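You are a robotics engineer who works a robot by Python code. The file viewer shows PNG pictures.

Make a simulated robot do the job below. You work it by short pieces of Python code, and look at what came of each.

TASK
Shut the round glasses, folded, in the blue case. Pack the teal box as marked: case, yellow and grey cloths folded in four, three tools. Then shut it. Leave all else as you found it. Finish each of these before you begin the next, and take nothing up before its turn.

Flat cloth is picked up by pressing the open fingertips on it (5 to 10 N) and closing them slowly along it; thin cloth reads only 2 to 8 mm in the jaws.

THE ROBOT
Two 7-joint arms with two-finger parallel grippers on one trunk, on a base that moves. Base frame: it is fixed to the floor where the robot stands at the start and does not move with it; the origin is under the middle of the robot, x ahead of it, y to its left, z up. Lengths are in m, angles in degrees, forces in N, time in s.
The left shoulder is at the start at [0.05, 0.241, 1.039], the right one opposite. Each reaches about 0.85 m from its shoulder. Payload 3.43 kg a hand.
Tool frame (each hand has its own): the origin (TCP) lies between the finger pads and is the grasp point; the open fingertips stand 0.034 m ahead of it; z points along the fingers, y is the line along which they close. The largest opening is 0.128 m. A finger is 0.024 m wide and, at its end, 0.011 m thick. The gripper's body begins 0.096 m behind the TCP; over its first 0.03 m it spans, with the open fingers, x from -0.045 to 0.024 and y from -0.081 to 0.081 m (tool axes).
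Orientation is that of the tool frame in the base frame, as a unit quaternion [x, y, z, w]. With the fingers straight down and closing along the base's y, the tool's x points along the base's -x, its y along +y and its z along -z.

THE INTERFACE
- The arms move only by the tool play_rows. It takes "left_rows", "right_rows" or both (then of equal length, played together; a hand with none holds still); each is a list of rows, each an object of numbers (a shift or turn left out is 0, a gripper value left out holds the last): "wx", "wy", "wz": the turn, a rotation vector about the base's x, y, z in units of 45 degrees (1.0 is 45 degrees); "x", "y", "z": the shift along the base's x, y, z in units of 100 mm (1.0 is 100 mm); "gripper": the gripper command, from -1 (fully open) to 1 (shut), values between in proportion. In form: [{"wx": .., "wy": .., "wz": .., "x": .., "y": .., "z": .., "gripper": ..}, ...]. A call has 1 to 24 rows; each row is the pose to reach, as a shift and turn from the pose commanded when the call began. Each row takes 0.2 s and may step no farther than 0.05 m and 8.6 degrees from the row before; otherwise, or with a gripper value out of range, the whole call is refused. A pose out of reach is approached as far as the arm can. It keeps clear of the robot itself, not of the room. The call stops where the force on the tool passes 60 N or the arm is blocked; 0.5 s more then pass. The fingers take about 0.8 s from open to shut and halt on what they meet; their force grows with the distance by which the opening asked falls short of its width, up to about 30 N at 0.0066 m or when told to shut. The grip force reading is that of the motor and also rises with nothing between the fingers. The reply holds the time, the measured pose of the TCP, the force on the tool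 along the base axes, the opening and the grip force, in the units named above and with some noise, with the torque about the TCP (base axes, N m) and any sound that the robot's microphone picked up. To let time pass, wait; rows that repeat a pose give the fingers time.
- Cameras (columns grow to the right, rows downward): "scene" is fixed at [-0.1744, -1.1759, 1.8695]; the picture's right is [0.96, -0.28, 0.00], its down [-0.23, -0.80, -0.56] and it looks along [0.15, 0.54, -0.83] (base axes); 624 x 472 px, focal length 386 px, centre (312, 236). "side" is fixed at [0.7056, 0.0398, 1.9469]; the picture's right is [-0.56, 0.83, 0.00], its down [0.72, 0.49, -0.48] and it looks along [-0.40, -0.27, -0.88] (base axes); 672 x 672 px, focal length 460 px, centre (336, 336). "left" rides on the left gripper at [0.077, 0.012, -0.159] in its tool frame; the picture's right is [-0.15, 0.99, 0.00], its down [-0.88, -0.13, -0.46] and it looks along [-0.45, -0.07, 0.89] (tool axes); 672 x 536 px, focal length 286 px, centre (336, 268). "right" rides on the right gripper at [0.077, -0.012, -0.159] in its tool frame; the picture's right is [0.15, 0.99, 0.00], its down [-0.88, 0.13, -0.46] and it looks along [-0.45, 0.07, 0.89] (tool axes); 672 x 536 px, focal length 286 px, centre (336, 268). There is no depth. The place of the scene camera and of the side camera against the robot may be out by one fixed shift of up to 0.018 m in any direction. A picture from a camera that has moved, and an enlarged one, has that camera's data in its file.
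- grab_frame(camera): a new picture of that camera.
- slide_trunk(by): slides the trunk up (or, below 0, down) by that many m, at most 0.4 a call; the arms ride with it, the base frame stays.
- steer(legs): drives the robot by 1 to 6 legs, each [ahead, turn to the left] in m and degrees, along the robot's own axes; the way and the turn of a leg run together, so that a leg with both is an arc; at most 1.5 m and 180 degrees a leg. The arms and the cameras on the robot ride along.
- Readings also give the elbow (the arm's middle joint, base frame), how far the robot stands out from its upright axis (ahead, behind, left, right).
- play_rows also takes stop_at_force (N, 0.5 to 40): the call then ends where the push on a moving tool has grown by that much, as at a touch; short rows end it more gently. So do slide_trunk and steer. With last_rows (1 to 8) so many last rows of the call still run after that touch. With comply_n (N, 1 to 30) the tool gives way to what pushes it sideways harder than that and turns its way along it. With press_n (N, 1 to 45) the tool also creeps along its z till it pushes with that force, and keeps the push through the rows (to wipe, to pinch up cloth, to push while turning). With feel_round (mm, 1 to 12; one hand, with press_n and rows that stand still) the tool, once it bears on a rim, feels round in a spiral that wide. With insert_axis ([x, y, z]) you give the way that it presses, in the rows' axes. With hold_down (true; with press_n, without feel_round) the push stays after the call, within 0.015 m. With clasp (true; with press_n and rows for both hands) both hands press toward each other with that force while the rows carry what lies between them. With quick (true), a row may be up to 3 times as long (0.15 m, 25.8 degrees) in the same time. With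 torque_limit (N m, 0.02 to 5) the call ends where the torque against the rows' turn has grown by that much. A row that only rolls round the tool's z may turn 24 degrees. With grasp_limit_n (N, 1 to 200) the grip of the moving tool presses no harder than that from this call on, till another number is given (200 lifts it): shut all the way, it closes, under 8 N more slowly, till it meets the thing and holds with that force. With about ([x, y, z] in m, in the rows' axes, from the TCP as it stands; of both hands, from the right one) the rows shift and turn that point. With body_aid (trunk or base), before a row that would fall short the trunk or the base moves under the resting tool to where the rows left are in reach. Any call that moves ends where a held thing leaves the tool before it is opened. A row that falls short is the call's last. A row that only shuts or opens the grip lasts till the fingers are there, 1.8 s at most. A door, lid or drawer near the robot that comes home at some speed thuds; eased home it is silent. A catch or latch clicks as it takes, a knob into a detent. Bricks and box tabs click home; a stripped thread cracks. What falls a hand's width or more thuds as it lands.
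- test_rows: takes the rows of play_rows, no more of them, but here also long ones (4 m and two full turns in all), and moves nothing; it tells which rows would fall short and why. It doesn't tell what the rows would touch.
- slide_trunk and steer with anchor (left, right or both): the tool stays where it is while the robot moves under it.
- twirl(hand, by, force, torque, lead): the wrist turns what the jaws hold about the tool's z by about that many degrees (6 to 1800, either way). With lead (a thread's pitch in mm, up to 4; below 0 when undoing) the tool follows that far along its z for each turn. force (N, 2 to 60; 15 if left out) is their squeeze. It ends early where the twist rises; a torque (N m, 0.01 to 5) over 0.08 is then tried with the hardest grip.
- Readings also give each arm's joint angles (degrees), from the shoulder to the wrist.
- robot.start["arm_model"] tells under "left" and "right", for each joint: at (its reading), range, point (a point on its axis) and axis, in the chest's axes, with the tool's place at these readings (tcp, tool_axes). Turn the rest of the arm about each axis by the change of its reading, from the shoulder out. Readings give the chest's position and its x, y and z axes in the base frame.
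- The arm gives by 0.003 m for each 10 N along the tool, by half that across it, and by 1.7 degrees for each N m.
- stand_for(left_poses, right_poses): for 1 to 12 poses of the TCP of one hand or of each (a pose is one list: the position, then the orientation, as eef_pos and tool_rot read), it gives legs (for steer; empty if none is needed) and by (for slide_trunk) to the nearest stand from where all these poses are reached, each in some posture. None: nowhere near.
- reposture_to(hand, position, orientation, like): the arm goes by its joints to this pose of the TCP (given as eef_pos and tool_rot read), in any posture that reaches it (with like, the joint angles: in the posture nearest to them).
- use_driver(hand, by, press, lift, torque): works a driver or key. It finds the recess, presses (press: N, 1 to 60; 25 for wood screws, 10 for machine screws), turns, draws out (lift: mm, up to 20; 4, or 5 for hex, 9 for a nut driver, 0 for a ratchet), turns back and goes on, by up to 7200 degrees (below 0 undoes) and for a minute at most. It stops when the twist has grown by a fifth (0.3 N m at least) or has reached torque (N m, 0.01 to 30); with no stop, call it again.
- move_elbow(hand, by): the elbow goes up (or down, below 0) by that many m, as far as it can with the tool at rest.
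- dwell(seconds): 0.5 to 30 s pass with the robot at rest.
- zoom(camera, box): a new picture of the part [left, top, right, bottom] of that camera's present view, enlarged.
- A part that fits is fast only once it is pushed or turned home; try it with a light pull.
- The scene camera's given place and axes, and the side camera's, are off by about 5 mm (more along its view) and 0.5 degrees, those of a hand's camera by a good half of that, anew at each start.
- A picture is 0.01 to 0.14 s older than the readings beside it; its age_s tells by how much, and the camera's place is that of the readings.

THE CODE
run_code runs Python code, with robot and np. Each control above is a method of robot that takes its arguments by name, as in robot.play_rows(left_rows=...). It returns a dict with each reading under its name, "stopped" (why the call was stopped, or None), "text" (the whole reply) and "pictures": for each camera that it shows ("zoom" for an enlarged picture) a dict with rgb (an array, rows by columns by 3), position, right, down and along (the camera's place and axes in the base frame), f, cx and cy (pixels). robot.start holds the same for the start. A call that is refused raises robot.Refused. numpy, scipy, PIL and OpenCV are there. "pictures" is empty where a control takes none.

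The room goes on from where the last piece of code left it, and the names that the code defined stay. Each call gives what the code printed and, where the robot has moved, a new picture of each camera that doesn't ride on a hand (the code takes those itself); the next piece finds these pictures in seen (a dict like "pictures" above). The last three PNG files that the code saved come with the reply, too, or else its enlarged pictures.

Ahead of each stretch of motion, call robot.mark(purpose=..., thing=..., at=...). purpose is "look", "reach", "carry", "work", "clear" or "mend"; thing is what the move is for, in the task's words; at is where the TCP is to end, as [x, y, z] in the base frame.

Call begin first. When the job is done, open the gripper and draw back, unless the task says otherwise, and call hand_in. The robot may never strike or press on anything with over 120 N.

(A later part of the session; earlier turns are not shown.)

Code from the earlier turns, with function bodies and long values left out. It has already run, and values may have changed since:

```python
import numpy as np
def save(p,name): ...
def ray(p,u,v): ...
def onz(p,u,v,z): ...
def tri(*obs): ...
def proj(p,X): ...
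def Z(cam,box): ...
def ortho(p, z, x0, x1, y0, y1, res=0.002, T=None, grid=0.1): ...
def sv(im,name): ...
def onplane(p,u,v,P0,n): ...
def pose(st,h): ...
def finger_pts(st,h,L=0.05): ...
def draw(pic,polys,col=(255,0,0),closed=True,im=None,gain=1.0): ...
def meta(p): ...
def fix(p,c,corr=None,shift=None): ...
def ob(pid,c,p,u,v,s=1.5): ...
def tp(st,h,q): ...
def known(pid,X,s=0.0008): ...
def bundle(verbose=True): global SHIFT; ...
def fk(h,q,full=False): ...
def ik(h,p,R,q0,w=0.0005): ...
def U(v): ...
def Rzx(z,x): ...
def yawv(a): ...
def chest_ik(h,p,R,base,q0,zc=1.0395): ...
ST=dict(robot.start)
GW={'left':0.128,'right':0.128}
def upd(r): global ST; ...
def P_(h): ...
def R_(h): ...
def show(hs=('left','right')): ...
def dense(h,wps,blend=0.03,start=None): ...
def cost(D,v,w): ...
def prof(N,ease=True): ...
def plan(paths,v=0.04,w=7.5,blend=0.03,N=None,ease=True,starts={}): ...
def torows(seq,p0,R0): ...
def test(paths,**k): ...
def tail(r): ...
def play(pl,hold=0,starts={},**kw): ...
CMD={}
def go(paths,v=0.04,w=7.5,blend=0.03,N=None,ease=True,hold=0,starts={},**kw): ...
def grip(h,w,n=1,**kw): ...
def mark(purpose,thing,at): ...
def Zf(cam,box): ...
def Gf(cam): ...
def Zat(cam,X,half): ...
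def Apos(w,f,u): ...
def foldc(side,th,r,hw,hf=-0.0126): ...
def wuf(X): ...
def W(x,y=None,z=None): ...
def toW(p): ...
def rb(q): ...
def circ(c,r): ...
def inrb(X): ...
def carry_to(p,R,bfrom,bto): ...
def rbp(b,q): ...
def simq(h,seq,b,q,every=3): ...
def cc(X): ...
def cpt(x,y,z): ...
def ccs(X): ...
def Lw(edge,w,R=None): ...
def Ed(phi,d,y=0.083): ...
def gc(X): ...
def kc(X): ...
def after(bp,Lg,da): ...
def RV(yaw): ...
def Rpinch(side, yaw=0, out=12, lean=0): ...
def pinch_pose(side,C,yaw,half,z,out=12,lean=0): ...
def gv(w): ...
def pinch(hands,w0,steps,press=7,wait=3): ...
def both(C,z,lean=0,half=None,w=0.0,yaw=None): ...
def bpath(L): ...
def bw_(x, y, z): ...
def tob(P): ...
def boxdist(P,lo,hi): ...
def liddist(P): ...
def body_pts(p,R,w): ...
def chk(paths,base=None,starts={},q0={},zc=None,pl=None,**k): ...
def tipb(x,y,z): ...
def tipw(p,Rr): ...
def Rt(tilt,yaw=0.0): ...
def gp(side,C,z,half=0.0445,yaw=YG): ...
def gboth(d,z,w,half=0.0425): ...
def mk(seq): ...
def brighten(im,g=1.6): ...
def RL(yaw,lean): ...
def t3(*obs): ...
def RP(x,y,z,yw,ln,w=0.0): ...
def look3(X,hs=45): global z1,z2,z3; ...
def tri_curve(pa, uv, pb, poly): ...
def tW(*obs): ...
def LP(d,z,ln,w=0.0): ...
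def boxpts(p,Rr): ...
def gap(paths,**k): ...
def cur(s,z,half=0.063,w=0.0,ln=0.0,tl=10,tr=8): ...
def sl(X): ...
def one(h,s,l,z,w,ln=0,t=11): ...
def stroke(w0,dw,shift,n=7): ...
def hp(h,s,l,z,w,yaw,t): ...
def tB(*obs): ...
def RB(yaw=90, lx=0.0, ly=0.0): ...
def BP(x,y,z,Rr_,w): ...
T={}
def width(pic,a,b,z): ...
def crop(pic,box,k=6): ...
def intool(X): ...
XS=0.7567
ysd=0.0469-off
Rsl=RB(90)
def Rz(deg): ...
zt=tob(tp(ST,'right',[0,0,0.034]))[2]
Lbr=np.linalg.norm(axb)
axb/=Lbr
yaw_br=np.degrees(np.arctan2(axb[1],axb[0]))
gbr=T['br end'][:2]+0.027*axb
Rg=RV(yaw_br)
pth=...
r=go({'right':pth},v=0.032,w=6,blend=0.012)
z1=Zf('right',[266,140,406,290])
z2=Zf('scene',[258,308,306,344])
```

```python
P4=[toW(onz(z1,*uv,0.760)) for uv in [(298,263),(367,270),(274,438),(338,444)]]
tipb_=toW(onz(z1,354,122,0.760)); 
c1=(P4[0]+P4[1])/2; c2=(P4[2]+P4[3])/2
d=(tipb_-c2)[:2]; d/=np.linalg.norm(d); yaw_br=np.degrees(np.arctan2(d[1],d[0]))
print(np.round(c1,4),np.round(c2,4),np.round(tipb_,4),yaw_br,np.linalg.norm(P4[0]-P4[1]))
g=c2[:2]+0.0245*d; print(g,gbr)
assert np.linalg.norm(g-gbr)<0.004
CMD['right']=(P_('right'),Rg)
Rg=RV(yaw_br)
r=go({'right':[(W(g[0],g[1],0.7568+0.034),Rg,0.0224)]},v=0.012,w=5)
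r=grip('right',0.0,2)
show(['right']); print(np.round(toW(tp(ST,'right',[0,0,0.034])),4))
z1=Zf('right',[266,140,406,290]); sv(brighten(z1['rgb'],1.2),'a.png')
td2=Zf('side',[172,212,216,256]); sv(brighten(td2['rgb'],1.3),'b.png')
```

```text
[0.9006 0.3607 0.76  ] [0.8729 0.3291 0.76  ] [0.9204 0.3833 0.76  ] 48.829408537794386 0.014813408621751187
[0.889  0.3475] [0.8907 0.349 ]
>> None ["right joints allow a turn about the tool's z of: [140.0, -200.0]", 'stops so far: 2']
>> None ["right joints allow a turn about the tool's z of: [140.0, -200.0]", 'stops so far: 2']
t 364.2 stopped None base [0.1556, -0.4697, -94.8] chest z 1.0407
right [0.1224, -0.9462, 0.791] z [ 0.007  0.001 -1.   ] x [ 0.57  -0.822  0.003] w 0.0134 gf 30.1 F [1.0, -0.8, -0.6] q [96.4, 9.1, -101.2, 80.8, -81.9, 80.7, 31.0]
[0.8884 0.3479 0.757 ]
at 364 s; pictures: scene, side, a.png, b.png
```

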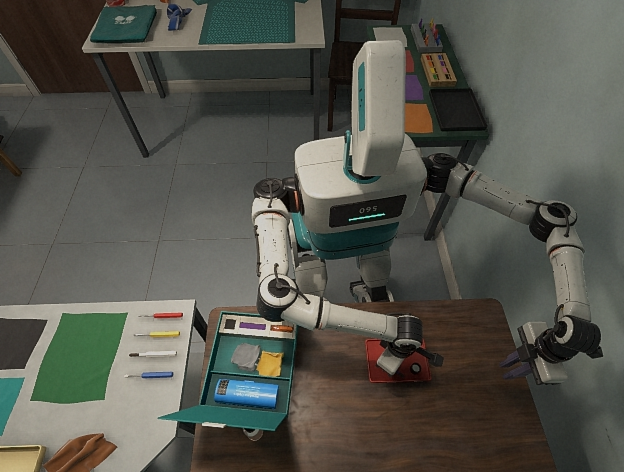

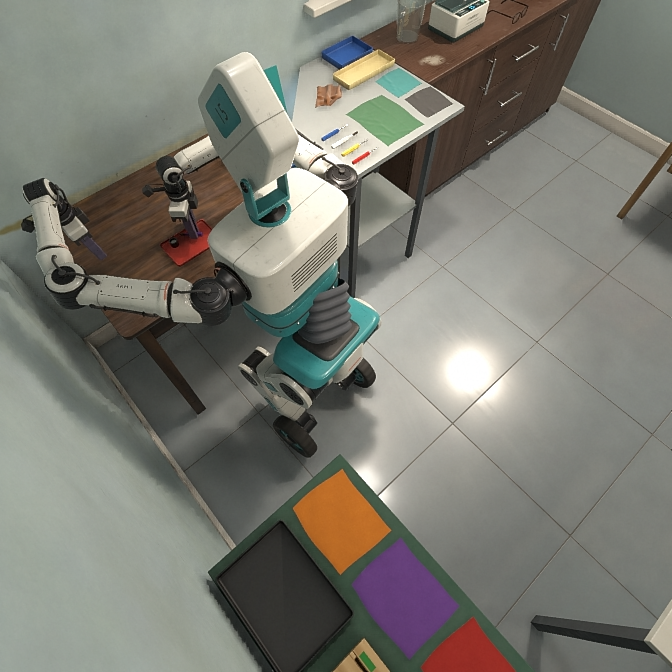

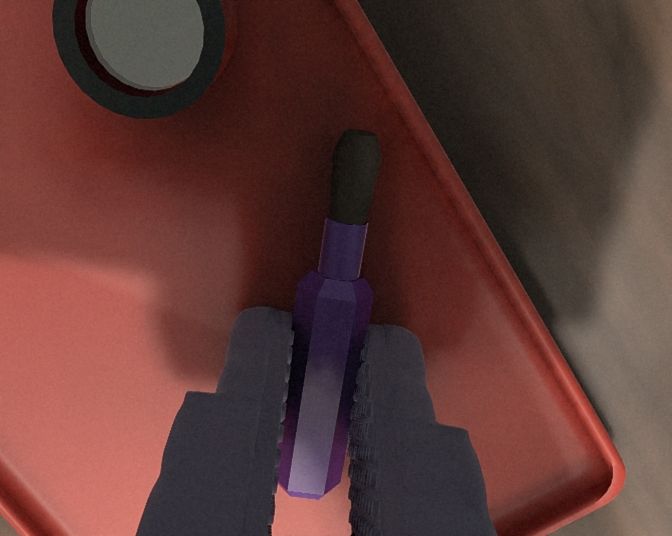

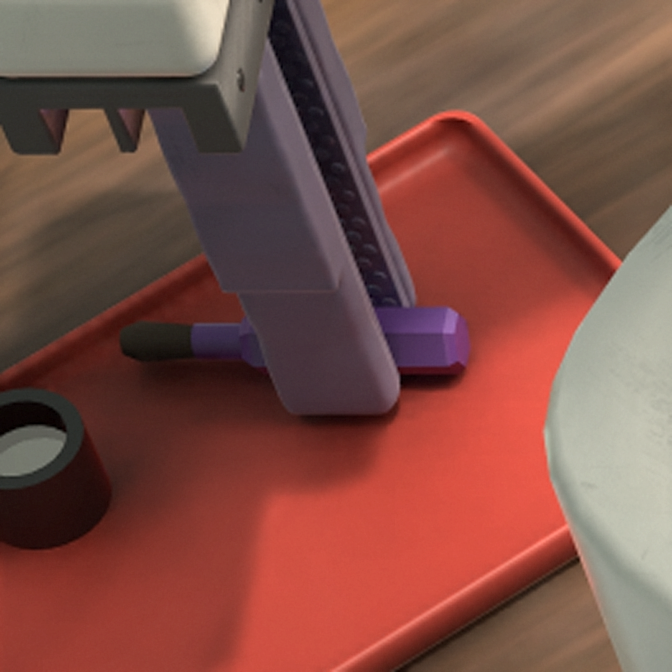

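```python
a_=intool(onz(z1,358,130,0.760)); b_=intool((onz(z1,278,479,0.760)+onz(z1,341,485,0.760))/2); e_=intool(onz(td2,463,343,0.760)); print(a_,b_,e_)
off=(float(a_[0])+float(b_[0])-0.002)/2; print('centre offset',off)
ybr=-0.0375+0.0005-off
pth=[(W(0.885,0.34,0.80+0.034),Rg,0.0),(W(0.82,0.17,0.833+0.034),RV(68),0.0),BP(XS+0.003,ybr+0.04,0.83,Rsl,0.0),BP(XS,ybr,0.812,Rsl,0.0),BP(XS,ybr,0.797,Rsl,0.0)]
chk({'right':pth}); t_=test({'right':pth}); assert 'every row is in reach' in t_['text']
mark('carry','purple brush',BP(XS,ybr,0.783,Rsl,0)[0])
r=go({'right':pth},v=0.032,w=6,blend=0.012)
show(['right']); print(np.round(tob(tp(ST,'right',[0,0,0.034])),4))
z1=Zf('right',[266,140,406,290]); sv(brighten(z1['rgb'],1.1),'a.png')
z2=Zf('scene',[225,306,277,345]); sv(brighten(z2['rgb'],1.2),'b.png')
```

```text
[ 0.0477 -0.0004 -0.0028] [-0.0257  0.0009 -0.0031] [-0.0254  0.0001 -0.0031]
centre offset 0.009999999999999998
right {'wall': 0.46, 'back': 0.33, 'lid': 0.16, 'box': 0.12, 'lim': 9.897, 'err': 0.0} joint 4 end q [ 106.   91. -100.  134.  -86.   95.  -31.] elbow [ 0.57 -0.27  1.04]
test 13 rows: every row is in reach
>> None ["right joints allow a turn about the tool's z of: [200.0, -140.0]", 'stops so far: 2']
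t 367.6 stopped None base [0.1556, -0.4697, -94.8] chest z 1.0397
right [-0.2299, -0.7345, 0.8307] z [-0.002  0.002 -1.   ] x [ 0.935 -0.354 -0.002] w 0.0134 gf 30.1 F [0.6, -1.2, 0.0] q [105.2, 91.9, -98.8, 134.1, -85.8, 95.1, -31.5]
[ 0.7573 -0.0473  0.7967]
at 368 s; pictures: scene, side, a.png, b.png
```

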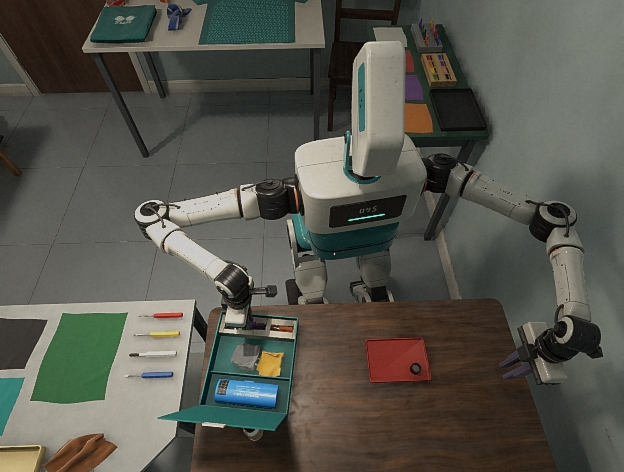

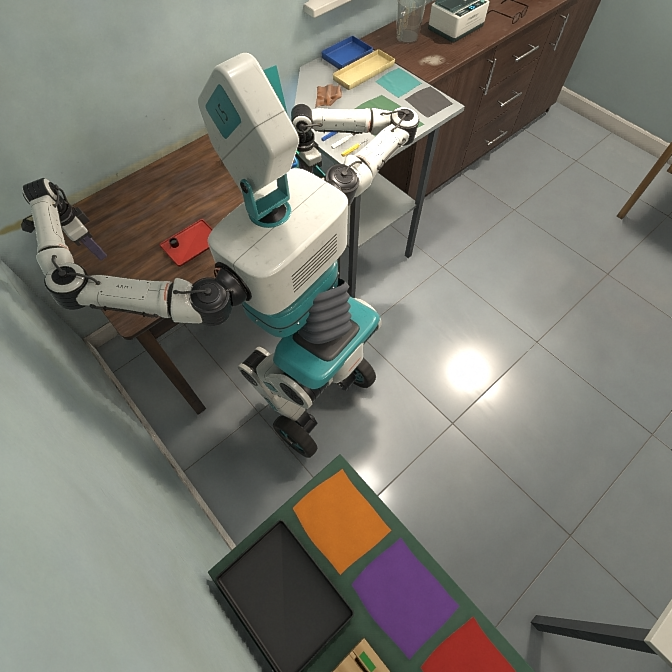

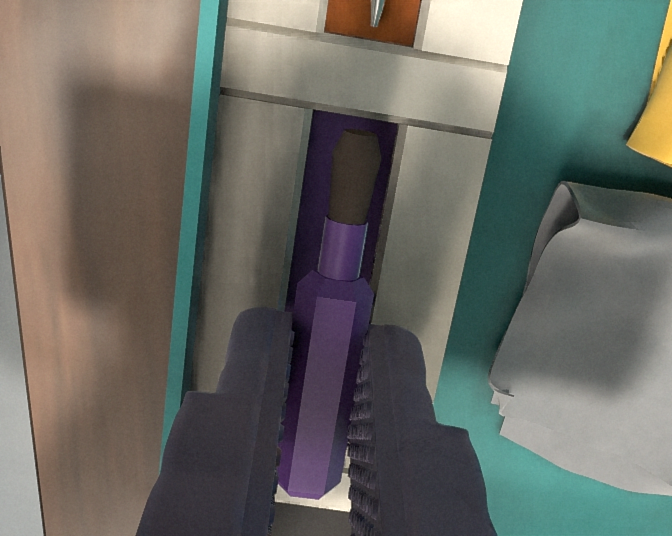

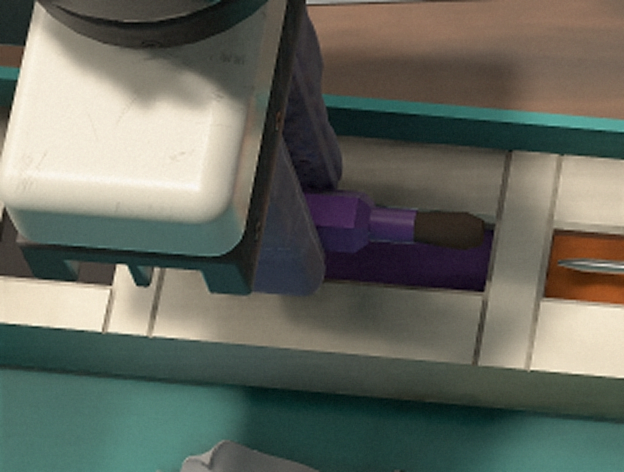

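```python
tb=tob(tp(ST,'right',[0,0,0.034])); zt=tb[2]
s1_=tob(onz(z1,313,110,0.785)); s2_=tob(onz(z1,399,123,0.785)); bt=tob(onz(z1,358,130,zt+0.003))
print(np.round(s1_,4),np.round(s2_,4),'brush tip',np.round(bt,4),tB((z1,358,130),(z2,487,230)))
slot_cx=(s1_[0]+s2_[0])/2; slot_y=(s1_[1]+s2_[1])/2
dy=(slot_y-0.0008)-bt[1]; dx=slot_cx-tb[0]
print('dx,dy',dx,dy); assert abs(dx)<0.003 and abs(dy)<0.003
CMD['right']=(P_('right'),Rsl)
r=go({'right':[BP(tb[0]+dx,tb[1]+dy,0.7825,Rsl,0.0)]},v=0.004,w=5,ease=False,stop_at_force=6)
print(r['stopped'],r.get('heard'))
show(['right']); print(np.round(tob(tp(ST,'right',[0,0,0.034])),4))
z1=Zf('right',[266,140,406,290]); sv(brighten(z1['rgb'],1.1),'a.png')
z2=Zf('scene',[225,306,277,345]); sv(brighten(z2['rgb'],1.2),'b.png')
```

```text
[0.7482 0.0001 0.785 ] [0.7652 0.0003 0.785 ] brush tip [0.7568 0.0002 0.7997] (array([0.7568, 0.0011, 0.8006]), array([0.0008, 0.0008]))
dx,dy -0.0006045908604693784 -0.0007431753649192373
>> None ["right joints allow a turn about the tool's z of: [200.0, -140.0]", 'stops so far: 2']
None None
t 368.6 stopped None base [0.1556, -0.4697, -94.8] chest z 1.0398
right [-0.2298, -0.7335, 0.818] z [-0.005 -0.005 -1.   ] x [ 0.932 -0.364 -0.003] w 0.0134 gf 30.1 F [0.6, -1.0, 4.4] q [103.5, 92.5, -99.9, 134.9, -88.3, 92.8, -31.0]
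[ 0.7566 -0.0476  0.784 ]
at 369 s; pictures: scene, side, a.png, b.png
```

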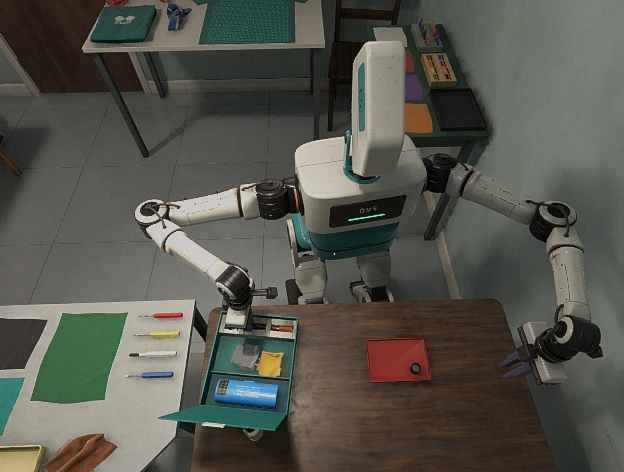

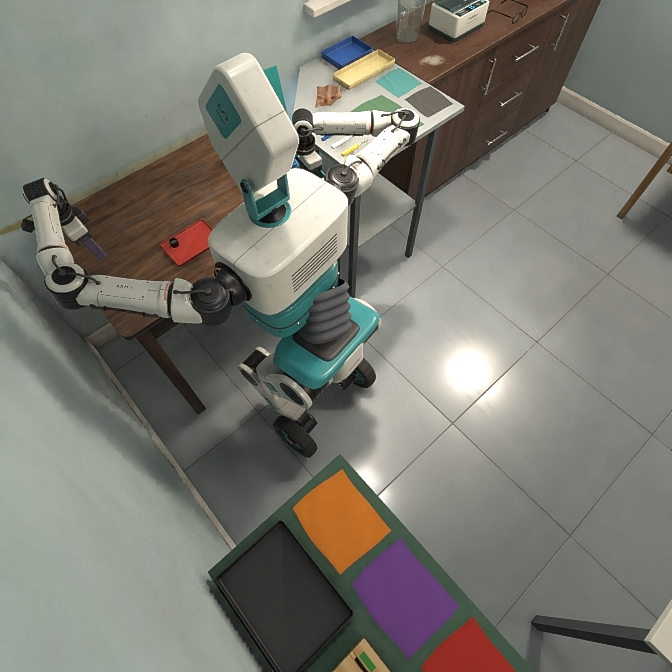

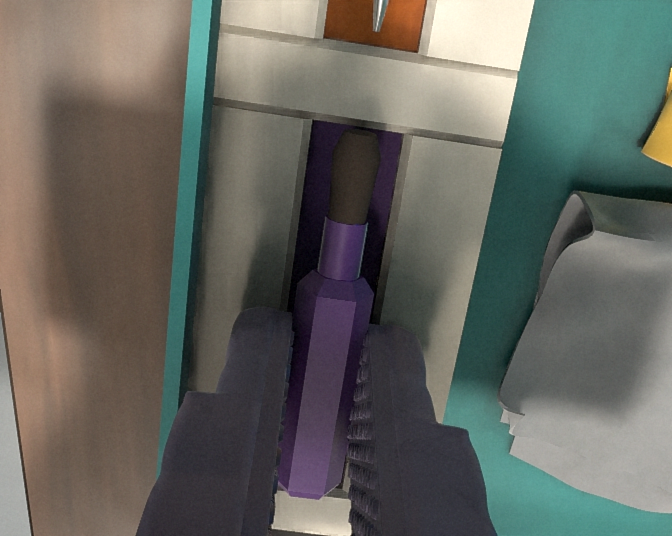

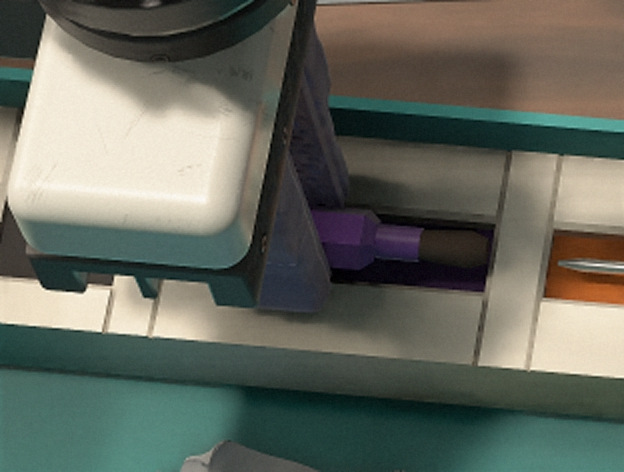

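```python
tb=tob(tp(ST,'right',[0,0,0.034]))
mark('clear','purple brush',BP(XS,tb[1],0.815,Rsl,0)[0])
r=robot.play_rows(right_rows=[{'z':0.015,'gripper':1.0},{'z':0.015,'gripper':gv(0.020)},{'z':0.015,'gripper':gv(0.020)}]); upd(r); GW['right']=0.020
CMD['right']=(P_('right'),Rsl)
show(['right'])
z0=Zf('right',[266,140,406,290]); sv(brighten(z0['rgb'],1.1),'c.png')
glo=T['loupe top'][:2]
Rg=RV(83)
pth=[BP(XS+0.0005,tb[1],0.808,Rsl,0.020),BP(XS+0.012,tb[1]+0.04,0.832,Rsl,0.024),(W(0.84,0.22,0.83+0.034),Rg,0.04),(W(glo[0]-0.003,glo[1]-0.012,0.812+0.034),Rg,0.04),(W(glo[0],glo[1],0.788+0.034),Rg,0.04)]
chk({'right':pth}); g_=gap({'right':pth},v=0.04); print(min(g_)); assert min(g_)>0.03
mark('reach','black loupe',W(glo[0],glo[1],0.7665+0.034))
r=go({'right':pth},v=0.036,w=6,blend=0.012)
show(['right']); print(np.round(toW(tp(ST,'right',[0,0,0.034])),4))
z1=Zf('right',[276,170,396,290]); sv(brighten(z1['rgb'],1.2),'a.png')
z2=Zf('scene',[215,308,301,346]); sv(brighten(z2['rgb'],1.2),'b.png')
```

```text
t 369.7 stopped None base [0.1556, -0.4697, -94.8] chest z 1.0397
right [-0.23, -0.7334, 0.8182] z [ 0.003 -0.007 -1.   ] x [ 0.932 -0.362  0.005] w 0.0195 gf 0.2 F [1.0, -0.7, -0.4] q [103.4, 92.8, -99.7, 134.7, -88.0, 92.7, -31.3]
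right {'wall': 0.366, 'back': 0.308, 'lid': 0.152, 'box': 0.129, 'lim': 10.267, 'err': 0.0} joint 4 end q [ 96.  -6. -97.  59. -81.  87.  -9.] elbow [0.8  0.14 1.07]
0.078
>> None ["right joints allow a turn about the tool's z of: [180.0, -160.0]", 'stops so far: 2']
t 373.5 stopped None base [0.1556, -0.4696, -94.8] chest z 1.0401
right [0.1887, -0.9748, 0.8217] z [ 0. -0. -1.] x [ 0.934 -0.356  0.   ] w 0.0394 gf 0.1 F [0.3, -1.4, 0.1] q [97.2, -5.6, -98.3, 60.3, -79.3, 85.9, -8.7]
[0.9002 0.4189 0.7877]
at 374 s; pictures: scene, side, c.png, a.png, b.png
```

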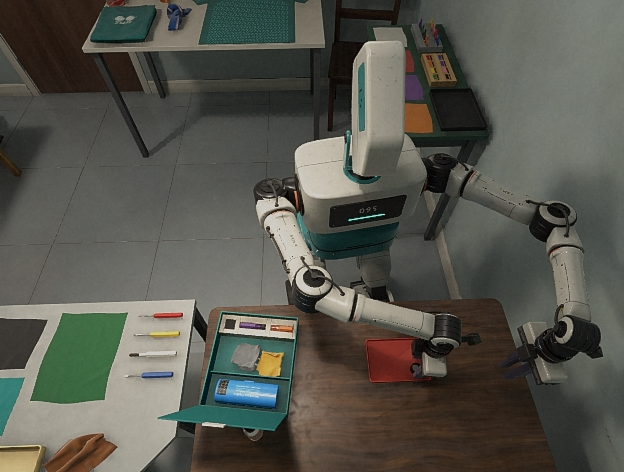

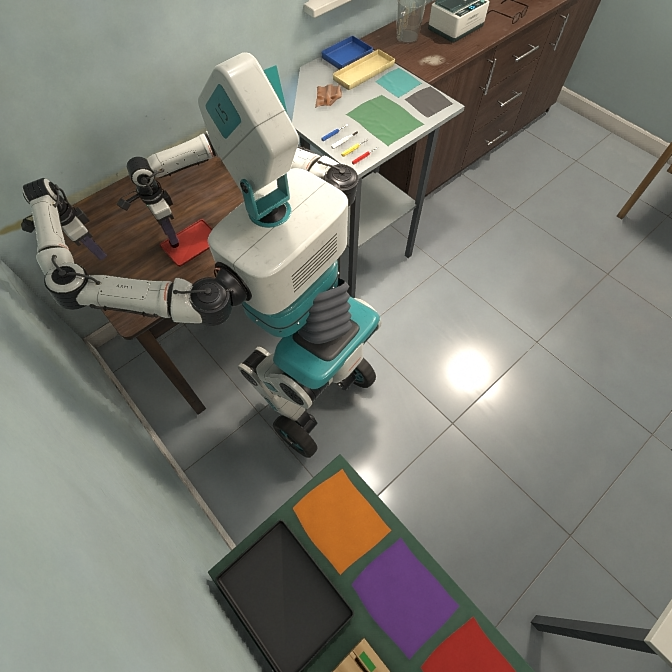

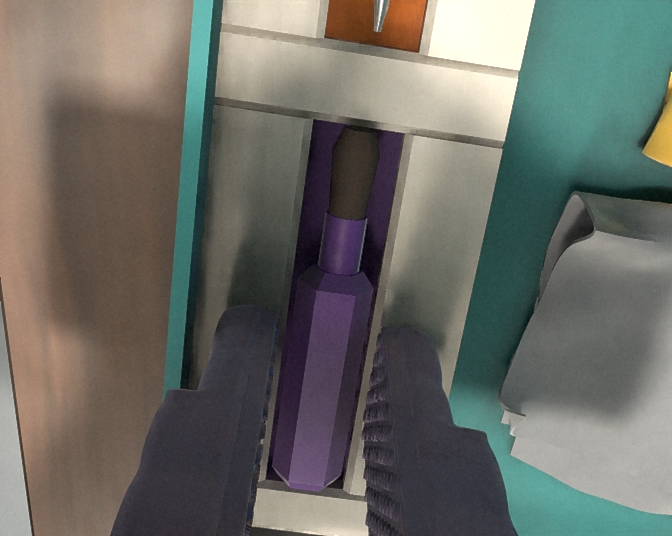

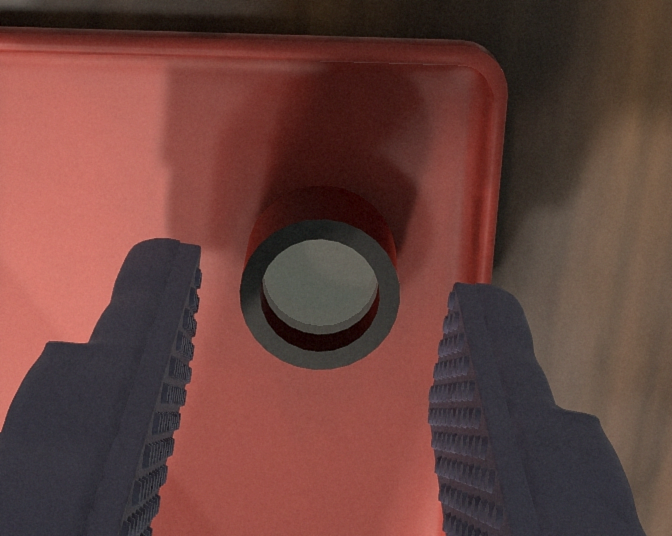

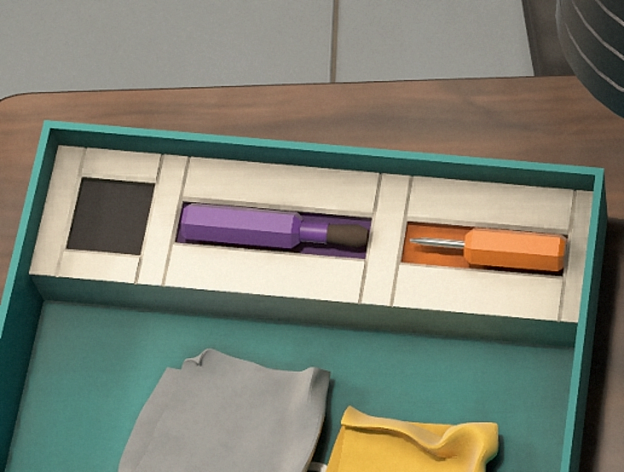

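```python
def circ(pic,uvs,z,conv):
    P=np.array([conv(onz(pic,*uv,z))[:2] for uv in uvs]); A_=np.c_[2*P,np.ones(len(P))]; s=np.linalg.lstsq(A_,(P**2).sum(1),rcond=None)[0]
    return s[:2],np.sqrt(s[2]+s[0]**2+s[1]**2)
c,rad=circ(z1,[(240,292),(400,296),(321,219),(318,370)],0.7734,toW); print(c,rad,glo)
assert np.linalg.norm(c-glo)<0.003
CMD['right']=(P_('right'),Rg)
r=go({'right':[(W(c[0],c[1],0.7655+0.034),Rg,0.0394)]},v=0.012,w=5)
r=grip('right',0.0,2)
show(['right']); print(np.round(toW(tp(ST,'right',[0,0,0.034])),4))
z1=Zf('right',[276,170,396,290]); sv(brighten(z1['rgb'],1.2),'a.png')
td2=Zf('side',[156,222,196,262]); sv(brighten(td2['rgb'],1.3),'b.png')
```

```text
[0.9001 0.4177] 0.01399787475963111 [0.9005 0.4191]
>> None ["right joints allow a turn about the tool's z of: [180.0, -160.0]", 'stops so far: 2']
>> None ["right joints allow a turn about the tool's z of: [180.0, -160.0]", 'stops so far: 2']
t 375.5 stopped None base [0.1556, -0.4697, -94.8] chest z 1.0401
right [0.1874, -0.9743, 0.8001] z [ 0. -0. -1.] x [ 0.934 -0.358  0.   ] w 0.0266 gf 29.9 F [1.1, 0.2, 0.1] q [95.2, -5.4, -99.5, 60.9, -80.6, 83.9, -8.4]
[0.9    0.4175 0.7661]
at 376 s; pictures: scene, side, a.png, b.png
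```

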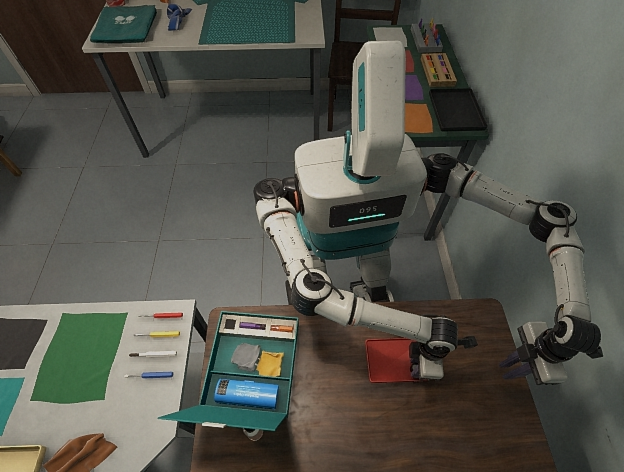

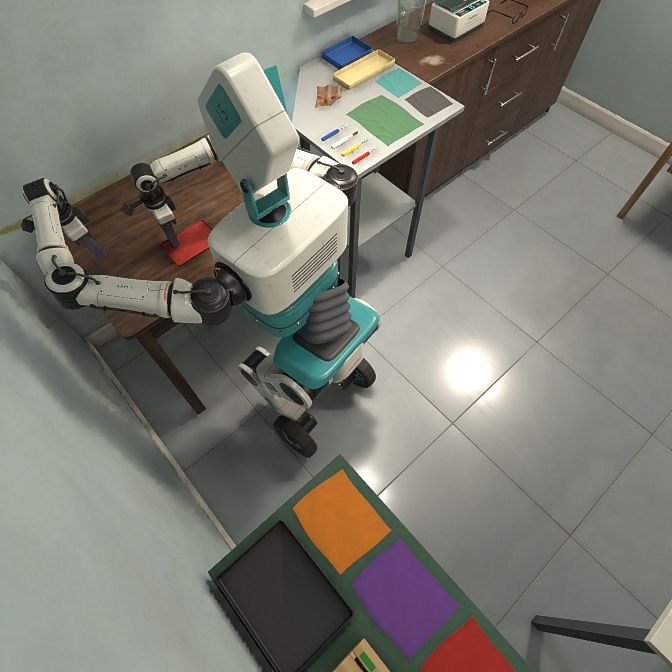

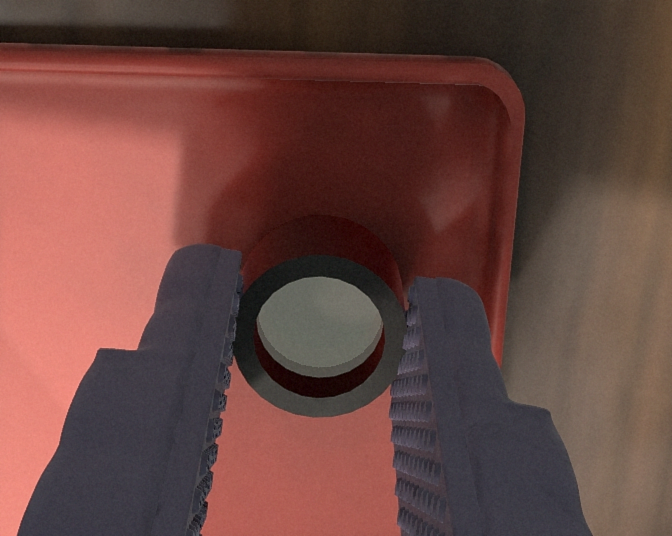

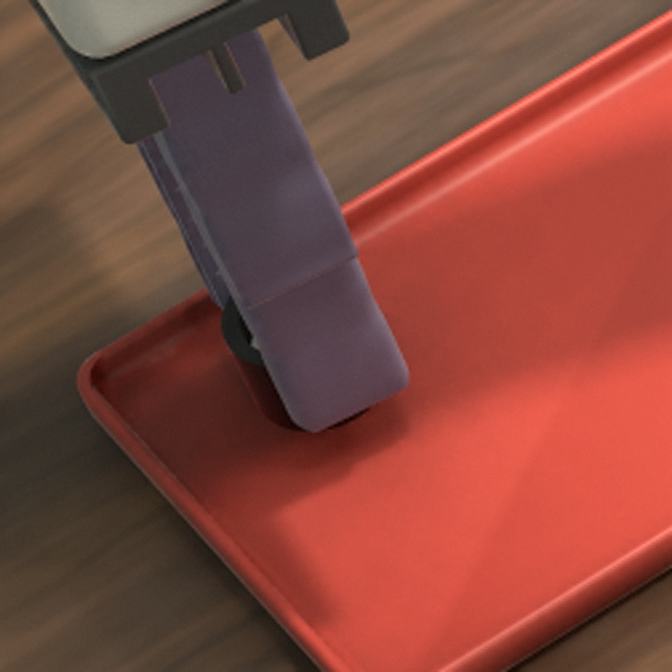

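```python
tip=tp(ST,'right',[0,0,0.034]); Rr=R_('right')
def onpl(pic,u,v,p0,n):
    o=np.array(pic['position']); d=onz(pic,u,v,o[2]-0.1)-o
    return o+d*((p0-o)@n)/(d@n)
xt=Rr.apply([1,0,0])
print('finger outline',[intool(onpl(z1,*uv,tip+0.011*xt,xt)).tolist() for uv in [(168,265),(152,305),(137,347),(97,350),(490,305),(500,360),(508,402),(552,411)]])
c,rad=circ(z1,[(233,333),(407,338),(321,255),(318,417)],0.7734,lambda X:X); lo_off=intool(np.r_[c,0.7734]); print(lo_off,rad)
YL=-0.1023
xl=XS+0.0004-0*lo_off[1]; yl=YL+0.0005-lo_off[0]
pth=[(W(0.897,0.408,0.81+0.034),Rg,0.0),(W(0.83,0.18,0.842+0.034),Rg,0.0),BP(XS+0.012,yl+0.045,0.838,Rsl,0.0),BP(xl+0.002,yl,0.822,Rsl,0.0),BP(xl,yl,0.809,Rsl,0.0)]
chk({'right':pth}); t_=test({'right':pth}); assert 'every row is in reach' in t_['text']
mark('carry','black loupe',BP(xl,yl,0.7915,Rsl,0)[0])
r=go({'right':pth},v=0.034,w=6,blend=0.012)
show(['right']); print(np.round(tob(tp(ST,'right',[0,0,0.034])),4))
z1=Zf('right',[276,170,396,290]); sv(brighten(z1['rgb'],1.1),'a.png')
z2=Zf('scene',[205,300,257,339]); sv(brighten(z2['rgb'],1.3),'b.png')
```

```text
finger outline [[0.011, -0.0243, -0.0131], [0.011, -0.0246, -0.0297], [0.011, -0.0246, -0.0444], [0.011, -0.0293, -0.047], [0.011, 0.0252, -0.0106], [0.011, 0.0243, -0.0319], [0.011, 0.0237, -0.0457], [0.011, 0.0294, -0.0466]]
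[ 0.0002  0.0002 -0.0073] 0.013882120725176365
right {'wall': 0.372, 'back': 0.31, 'lid': 0.154, 'box': 0.132, 'lim': 13.27, 'err': 0.0} joint 6 end q [108. 100. -98. 131. -86. 100. -43.] elbow [ 0.52 -0.28  1.03]
test 15 rows: every row is in reach
>> None ["right joints allow a turn about the tool's z of: [210.0, -120.0]", 'stops so far: 2']
t 379.6 stopped None base [0.1556, -0.4697, -94.8] chest z 1.0396
right [-0.2808, -0.715, 0.8426] z [ 0. -0. -1.] x [ 0.934 -0.356  0.   ] w 0.0266 gf 29.8 F [0.7, -1.4, -1.4] q [106.0, 100.9, -95.6, 130.7, -85.7, 99.6, -43.3]
[ 0.7574 -0.1017  0.8086]
at 380 s; pictures: scene, side, a.png, b.png
```

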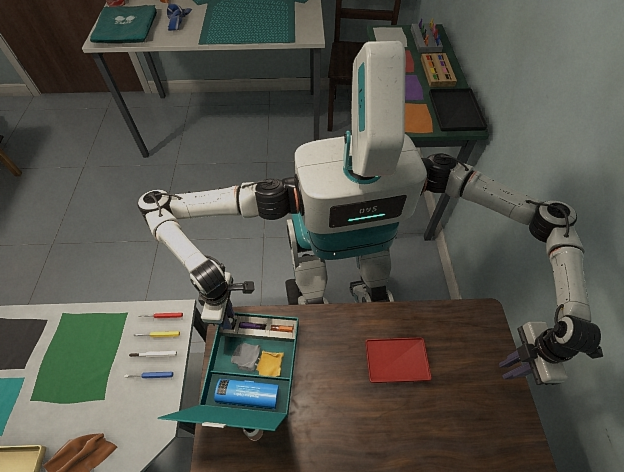

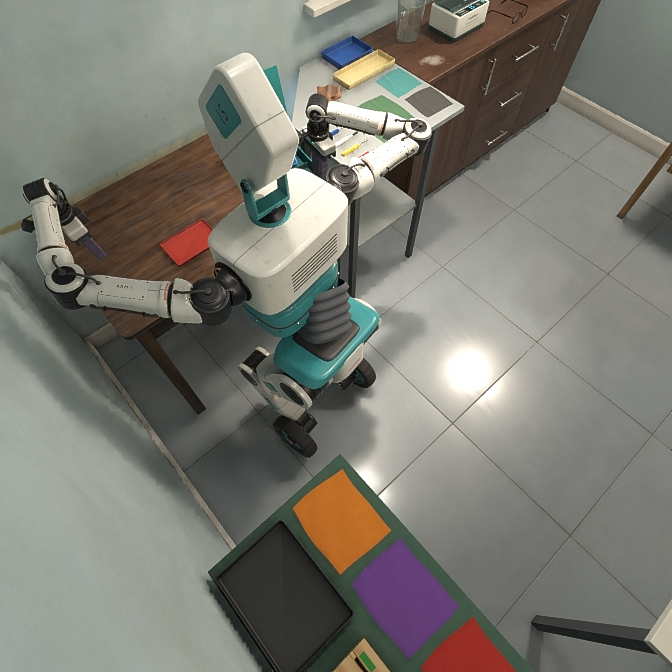

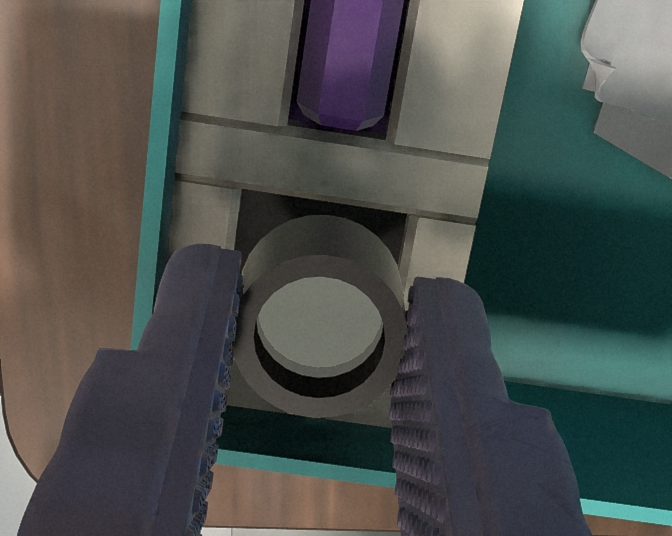

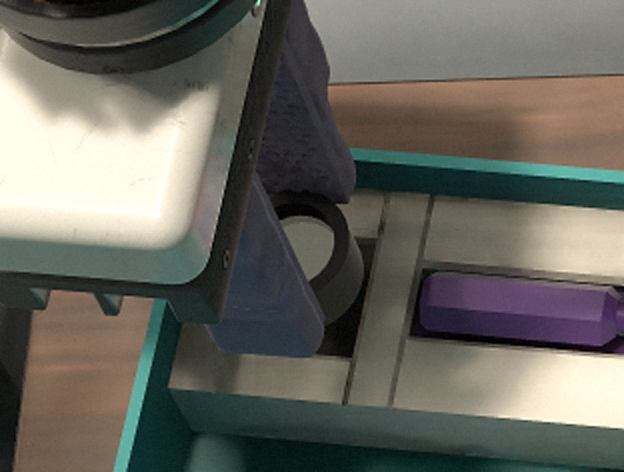

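```python
print(tob(onz(z1,242,189,0.785)), tob(onz(z1,408,213,0.785)))
print('tip', tob(tp(ST,'right',[0,0,0.034])))
print(XS, GW, CMD['right'][0], P_('right'))
import inspect
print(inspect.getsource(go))
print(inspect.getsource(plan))
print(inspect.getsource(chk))
a=Gf('right'); b=Zf('scene',[160,300,310,445])
sv(a,'a.png'); sv(b,'b.png')
```

```text
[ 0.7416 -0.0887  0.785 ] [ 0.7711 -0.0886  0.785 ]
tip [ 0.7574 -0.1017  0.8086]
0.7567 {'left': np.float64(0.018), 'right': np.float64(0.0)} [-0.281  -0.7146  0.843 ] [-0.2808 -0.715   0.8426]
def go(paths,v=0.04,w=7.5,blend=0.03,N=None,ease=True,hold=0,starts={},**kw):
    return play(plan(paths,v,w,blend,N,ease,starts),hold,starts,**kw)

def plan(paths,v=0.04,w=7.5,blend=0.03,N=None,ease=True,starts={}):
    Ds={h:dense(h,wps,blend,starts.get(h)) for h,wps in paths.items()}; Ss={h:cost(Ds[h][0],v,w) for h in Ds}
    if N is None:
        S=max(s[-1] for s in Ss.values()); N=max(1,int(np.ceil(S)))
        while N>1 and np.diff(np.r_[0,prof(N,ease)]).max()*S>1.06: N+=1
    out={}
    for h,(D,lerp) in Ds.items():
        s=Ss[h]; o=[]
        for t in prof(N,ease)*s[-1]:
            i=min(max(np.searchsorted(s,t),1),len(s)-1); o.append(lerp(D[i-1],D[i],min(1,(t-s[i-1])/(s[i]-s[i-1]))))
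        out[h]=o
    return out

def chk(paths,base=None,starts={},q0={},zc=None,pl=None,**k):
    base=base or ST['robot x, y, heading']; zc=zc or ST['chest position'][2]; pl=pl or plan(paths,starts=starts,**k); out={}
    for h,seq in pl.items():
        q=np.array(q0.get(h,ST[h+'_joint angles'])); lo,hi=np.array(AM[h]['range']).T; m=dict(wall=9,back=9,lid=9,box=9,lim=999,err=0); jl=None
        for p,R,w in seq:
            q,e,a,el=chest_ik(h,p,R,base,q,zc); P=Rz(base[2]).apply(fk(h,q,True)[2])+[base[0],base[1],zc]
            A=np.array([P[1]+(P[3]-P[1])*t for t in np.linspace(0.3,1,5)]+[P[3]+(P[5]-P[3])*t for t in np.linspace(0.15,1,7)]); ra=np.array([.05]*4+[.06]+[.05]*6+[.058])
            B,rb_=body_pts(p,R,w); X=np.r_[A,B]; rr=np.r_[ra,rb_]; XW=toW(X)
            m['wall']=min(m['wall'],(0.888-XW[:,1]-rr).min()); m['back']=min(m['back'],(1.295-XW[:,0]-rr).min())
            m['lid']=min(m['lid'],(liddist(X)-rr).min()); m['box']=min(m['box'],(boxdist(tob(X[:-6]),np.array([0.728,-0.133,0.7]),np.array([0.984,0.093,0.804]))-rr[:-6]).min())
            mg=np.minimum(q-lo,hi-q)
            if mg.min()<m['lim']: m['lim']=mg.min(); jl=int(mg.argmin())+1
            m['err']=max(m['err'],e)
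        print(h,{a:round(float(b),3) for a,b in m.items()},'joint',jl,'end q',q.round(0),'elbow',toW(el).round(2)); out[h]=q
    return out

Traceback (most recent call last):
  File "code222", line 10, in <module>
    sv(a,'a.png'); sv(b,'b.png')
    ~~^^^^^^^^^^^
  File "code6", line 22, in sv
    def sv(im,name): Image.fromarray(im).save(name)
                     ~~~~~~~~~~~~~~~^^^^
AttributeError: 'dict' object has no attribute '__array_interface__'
at 380 s; pictures: 932_zoom.png
```

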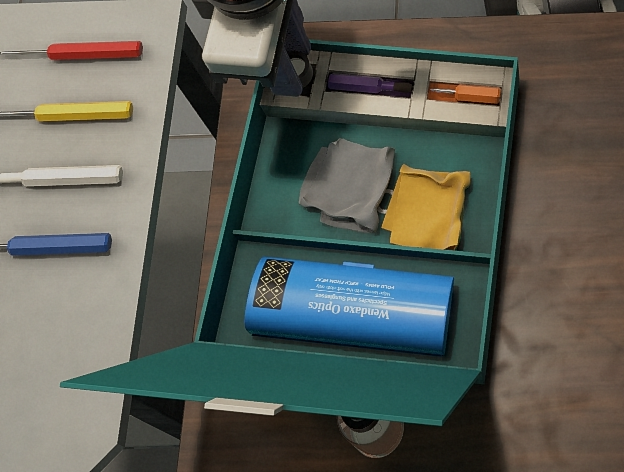

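```python
CMD['right']=(P_('right'),Rsl)
tgt=BP(0.7568,-0.1027,0.791,Rsl,0.0)
mark('carry','black loupe',tgt[0])
r=go({'right':[BP(0.7568,-0.1027,0.803,Rsl,0.0),tgt]},v=0.004,w=5,blend=0.002,ease=False,stop_at_force=6)
print(r['stopped']); show(['right'])
print('tip', tob(tp(ST,'right',[0,0,0.034])))
a=Zf('right',[236,150,436,350]); b=Zf('scene',[200,305,250,345])
sv(brighten(a['rgb'],0.7),'a.png'); sv(b['rgb'],'b.png')
```

```text
>> stopped in row 5 (right hand): the force on the tool changed by as much as was asked; the commanded pose now lies on the row's line, as far along as the tool got ["right joints allow a turn about the tool's z of: [210.0, -120.0]", 'stops so far: 2', "stopped in row 5 (right hand): the force on the tool changed by as much as was asked; the commanded pose now lies on the row's line, as far along as the tool got"]
stopped in row 5 (right hand): the force on the tool changed by as much as was asked; the commanded pose now lies on the row's line, as far along as the tool got
t 381.3 stopped stopped in row 5 (right hand): the force on the tool changed by as much as was asked; the commanded pose now lies on the row's line, as far along as the tool got base [0.1556, -0.4697, -94.8] chest z 1.0401
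right [-0.2818, -0.7142, 0.8289] z [-0.002  0.    -1.   ] x [ 0.93  -0.368 -0.002] w 0.0266 gf 29.8 F [0.1, -1.5, -0.2] q [108.2, 101.7, -100.6, 131.1, -88.0, 97.9, -43.3]
tip [ 0.757  -0.103   0.7949]
at 381 s; pictures: scene, side, a.png, b.png
```

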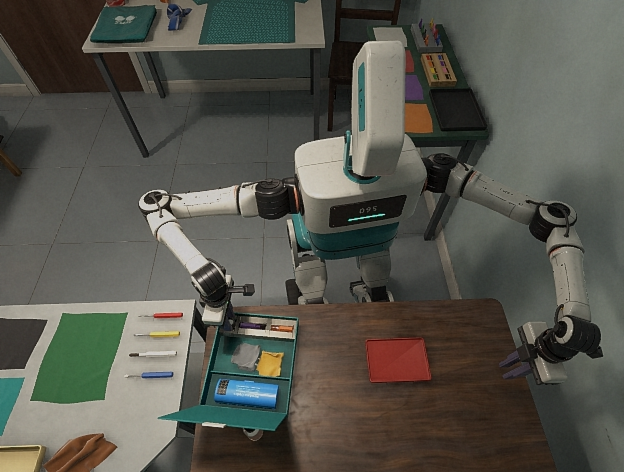

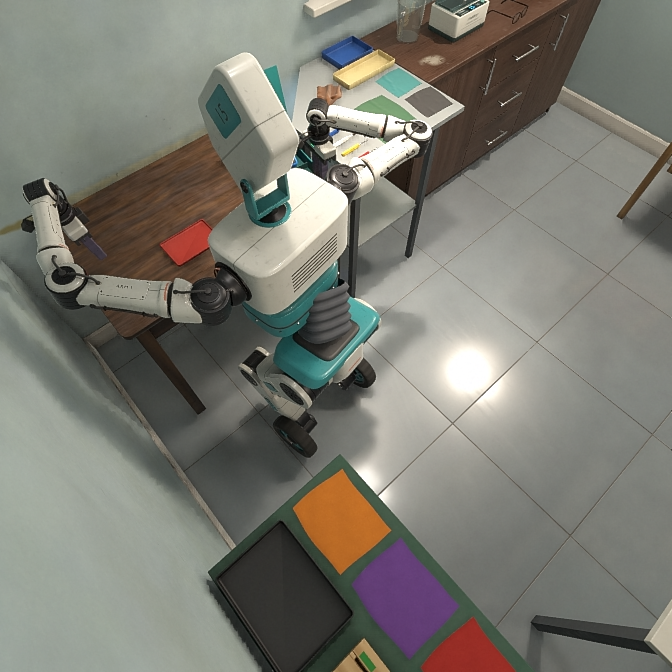

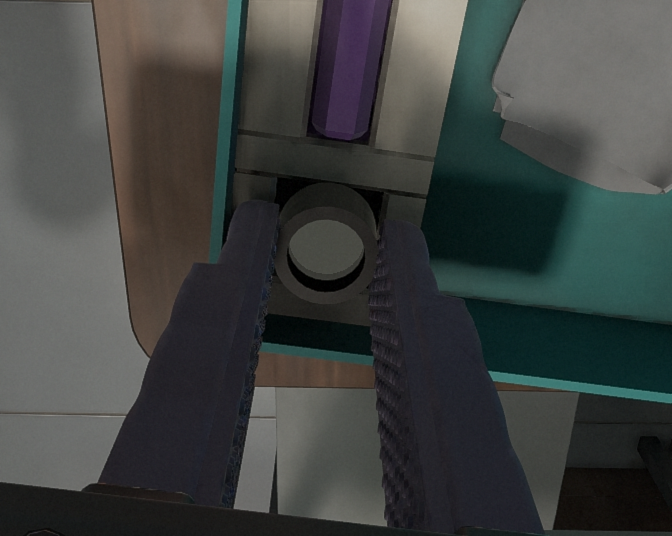

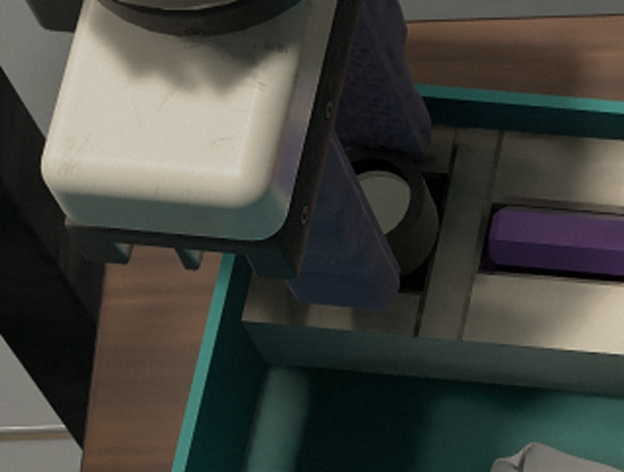

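```python
z2=Zf('right',[276,170,396,290])
sv(np.hstack([brighten(z1['rgb'],0.55),brighten(z2['rgb'],0.55)]),'a.png')
print(r['text'][:1500])
im=brighten(z2['rgb'],0.55).copy()
```

```text
t: 381.3
left_eef_pos: [0.3869, -1.0596, 0.8739]
left_tool_rot: [0.991, -0.121, -0.06, -0.006]
left_force: [0.6, -0.8, -0.6]
left_ft_torque: [0.2, 0.18, -0.04]
left_width: 0.0179
left_grip_force: 0.0
left_joint angles: [100.9, 39.8, -96.3, 67.4, -76.0, 91.7, 108.5]
left_elbow: [0.556, -0.802, 1.085]
right_eef_pos: [-0.2818, -0.7142, 0.8289]
right_tool_rot: [0.982, -0.187, -0.001, 0.0]
right_force: [0.1, -1.5, -0.2]
right_ft_torque: [0.16, 0.3, 0.14]
right_width: 0.0266
right_grip_force: 29.8
right_joint angles: [108.2, 101.7, -100.6, 131.1, -88.0, 97.9, -43.3]
right_elbow: [-0.39, -0.437, 1.023]
right joints allow a turn about the tool's z of: [210.0, -120.0]
trunk travel left (down, up): [-0.211, 0.19]
robot x, y, heading: [0.1556, -0.4697, -94.8]
stands out: [0.64, 0.28, 0.49, 0.61]
chest position: [0.1576, -0.4717, 1.0401]
chest axes: [[-0.0813, -0.9967, 0.0], [0.9967, -0.0813, 0.0], [0.0, 0.0, 1.0]]
stops so far: 2
stopped in row 5 (right hand): the force on the tool changed by as much as was asked; the commanded pose now lies on the row's line, as far along as the tool got
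at 381 s; pictures: a.png
```

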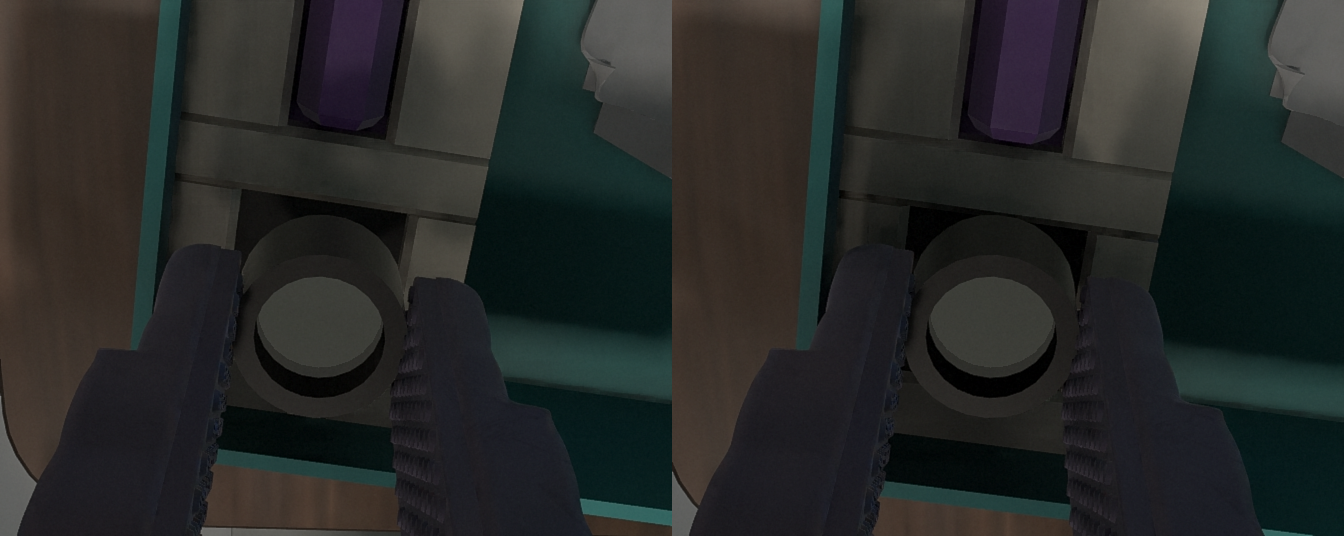

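```python
for z in (0.779,0.782,0.785,0.788):
    print(z, tob(onz(z1,242,189,z)).round(4), tob(onz(z2,237,206,z)).round(4),'|', tob(onz(z1,408,213,z)).round(4), tob(onz(z2,417,231,z)).round(4))
z3=Zf('right',[296,196,376,276])
sv(brighten(z3['rgb'],0.4),'a.png')
s3=Zf('scene',[218,315,242,339]); sv(brighten(s3['rgb'],0.6),'b.png')
```

```text
0.779 [ 0.7414 -0.0904  0.779 ] [ 0.741  -0.0905  0.779 ] | [ 0.7717 -0.0904  0.779 ] [ 0.7721 -0.0906  0.779 ]
0.782 [ 0.7415 -0.0896  0.782 ] [ 0.7411 -0.0896  0.782 ] | [ 0.7714 -0.0895  0.782 ] [ 0.7718 -0.0896  0.782 ]
0.785 [ 0.7416 -0.0887  0.785 ] [ 0.7412 -0.0886  0.785 ] | [ 0.7711 -0.0886  0.785 ] [ 0.7714 -0.0887  0.785 ]
0.788 [ 0.7417 -0.0878  0.788 ] [ 0.7413 -0.0877  0.788 ] | [ 0.7708 -0.0877  0.788 ] [ 0.7711 -0.0877  0.788 ]
at 381 s; pictures: a.png, b.png
```

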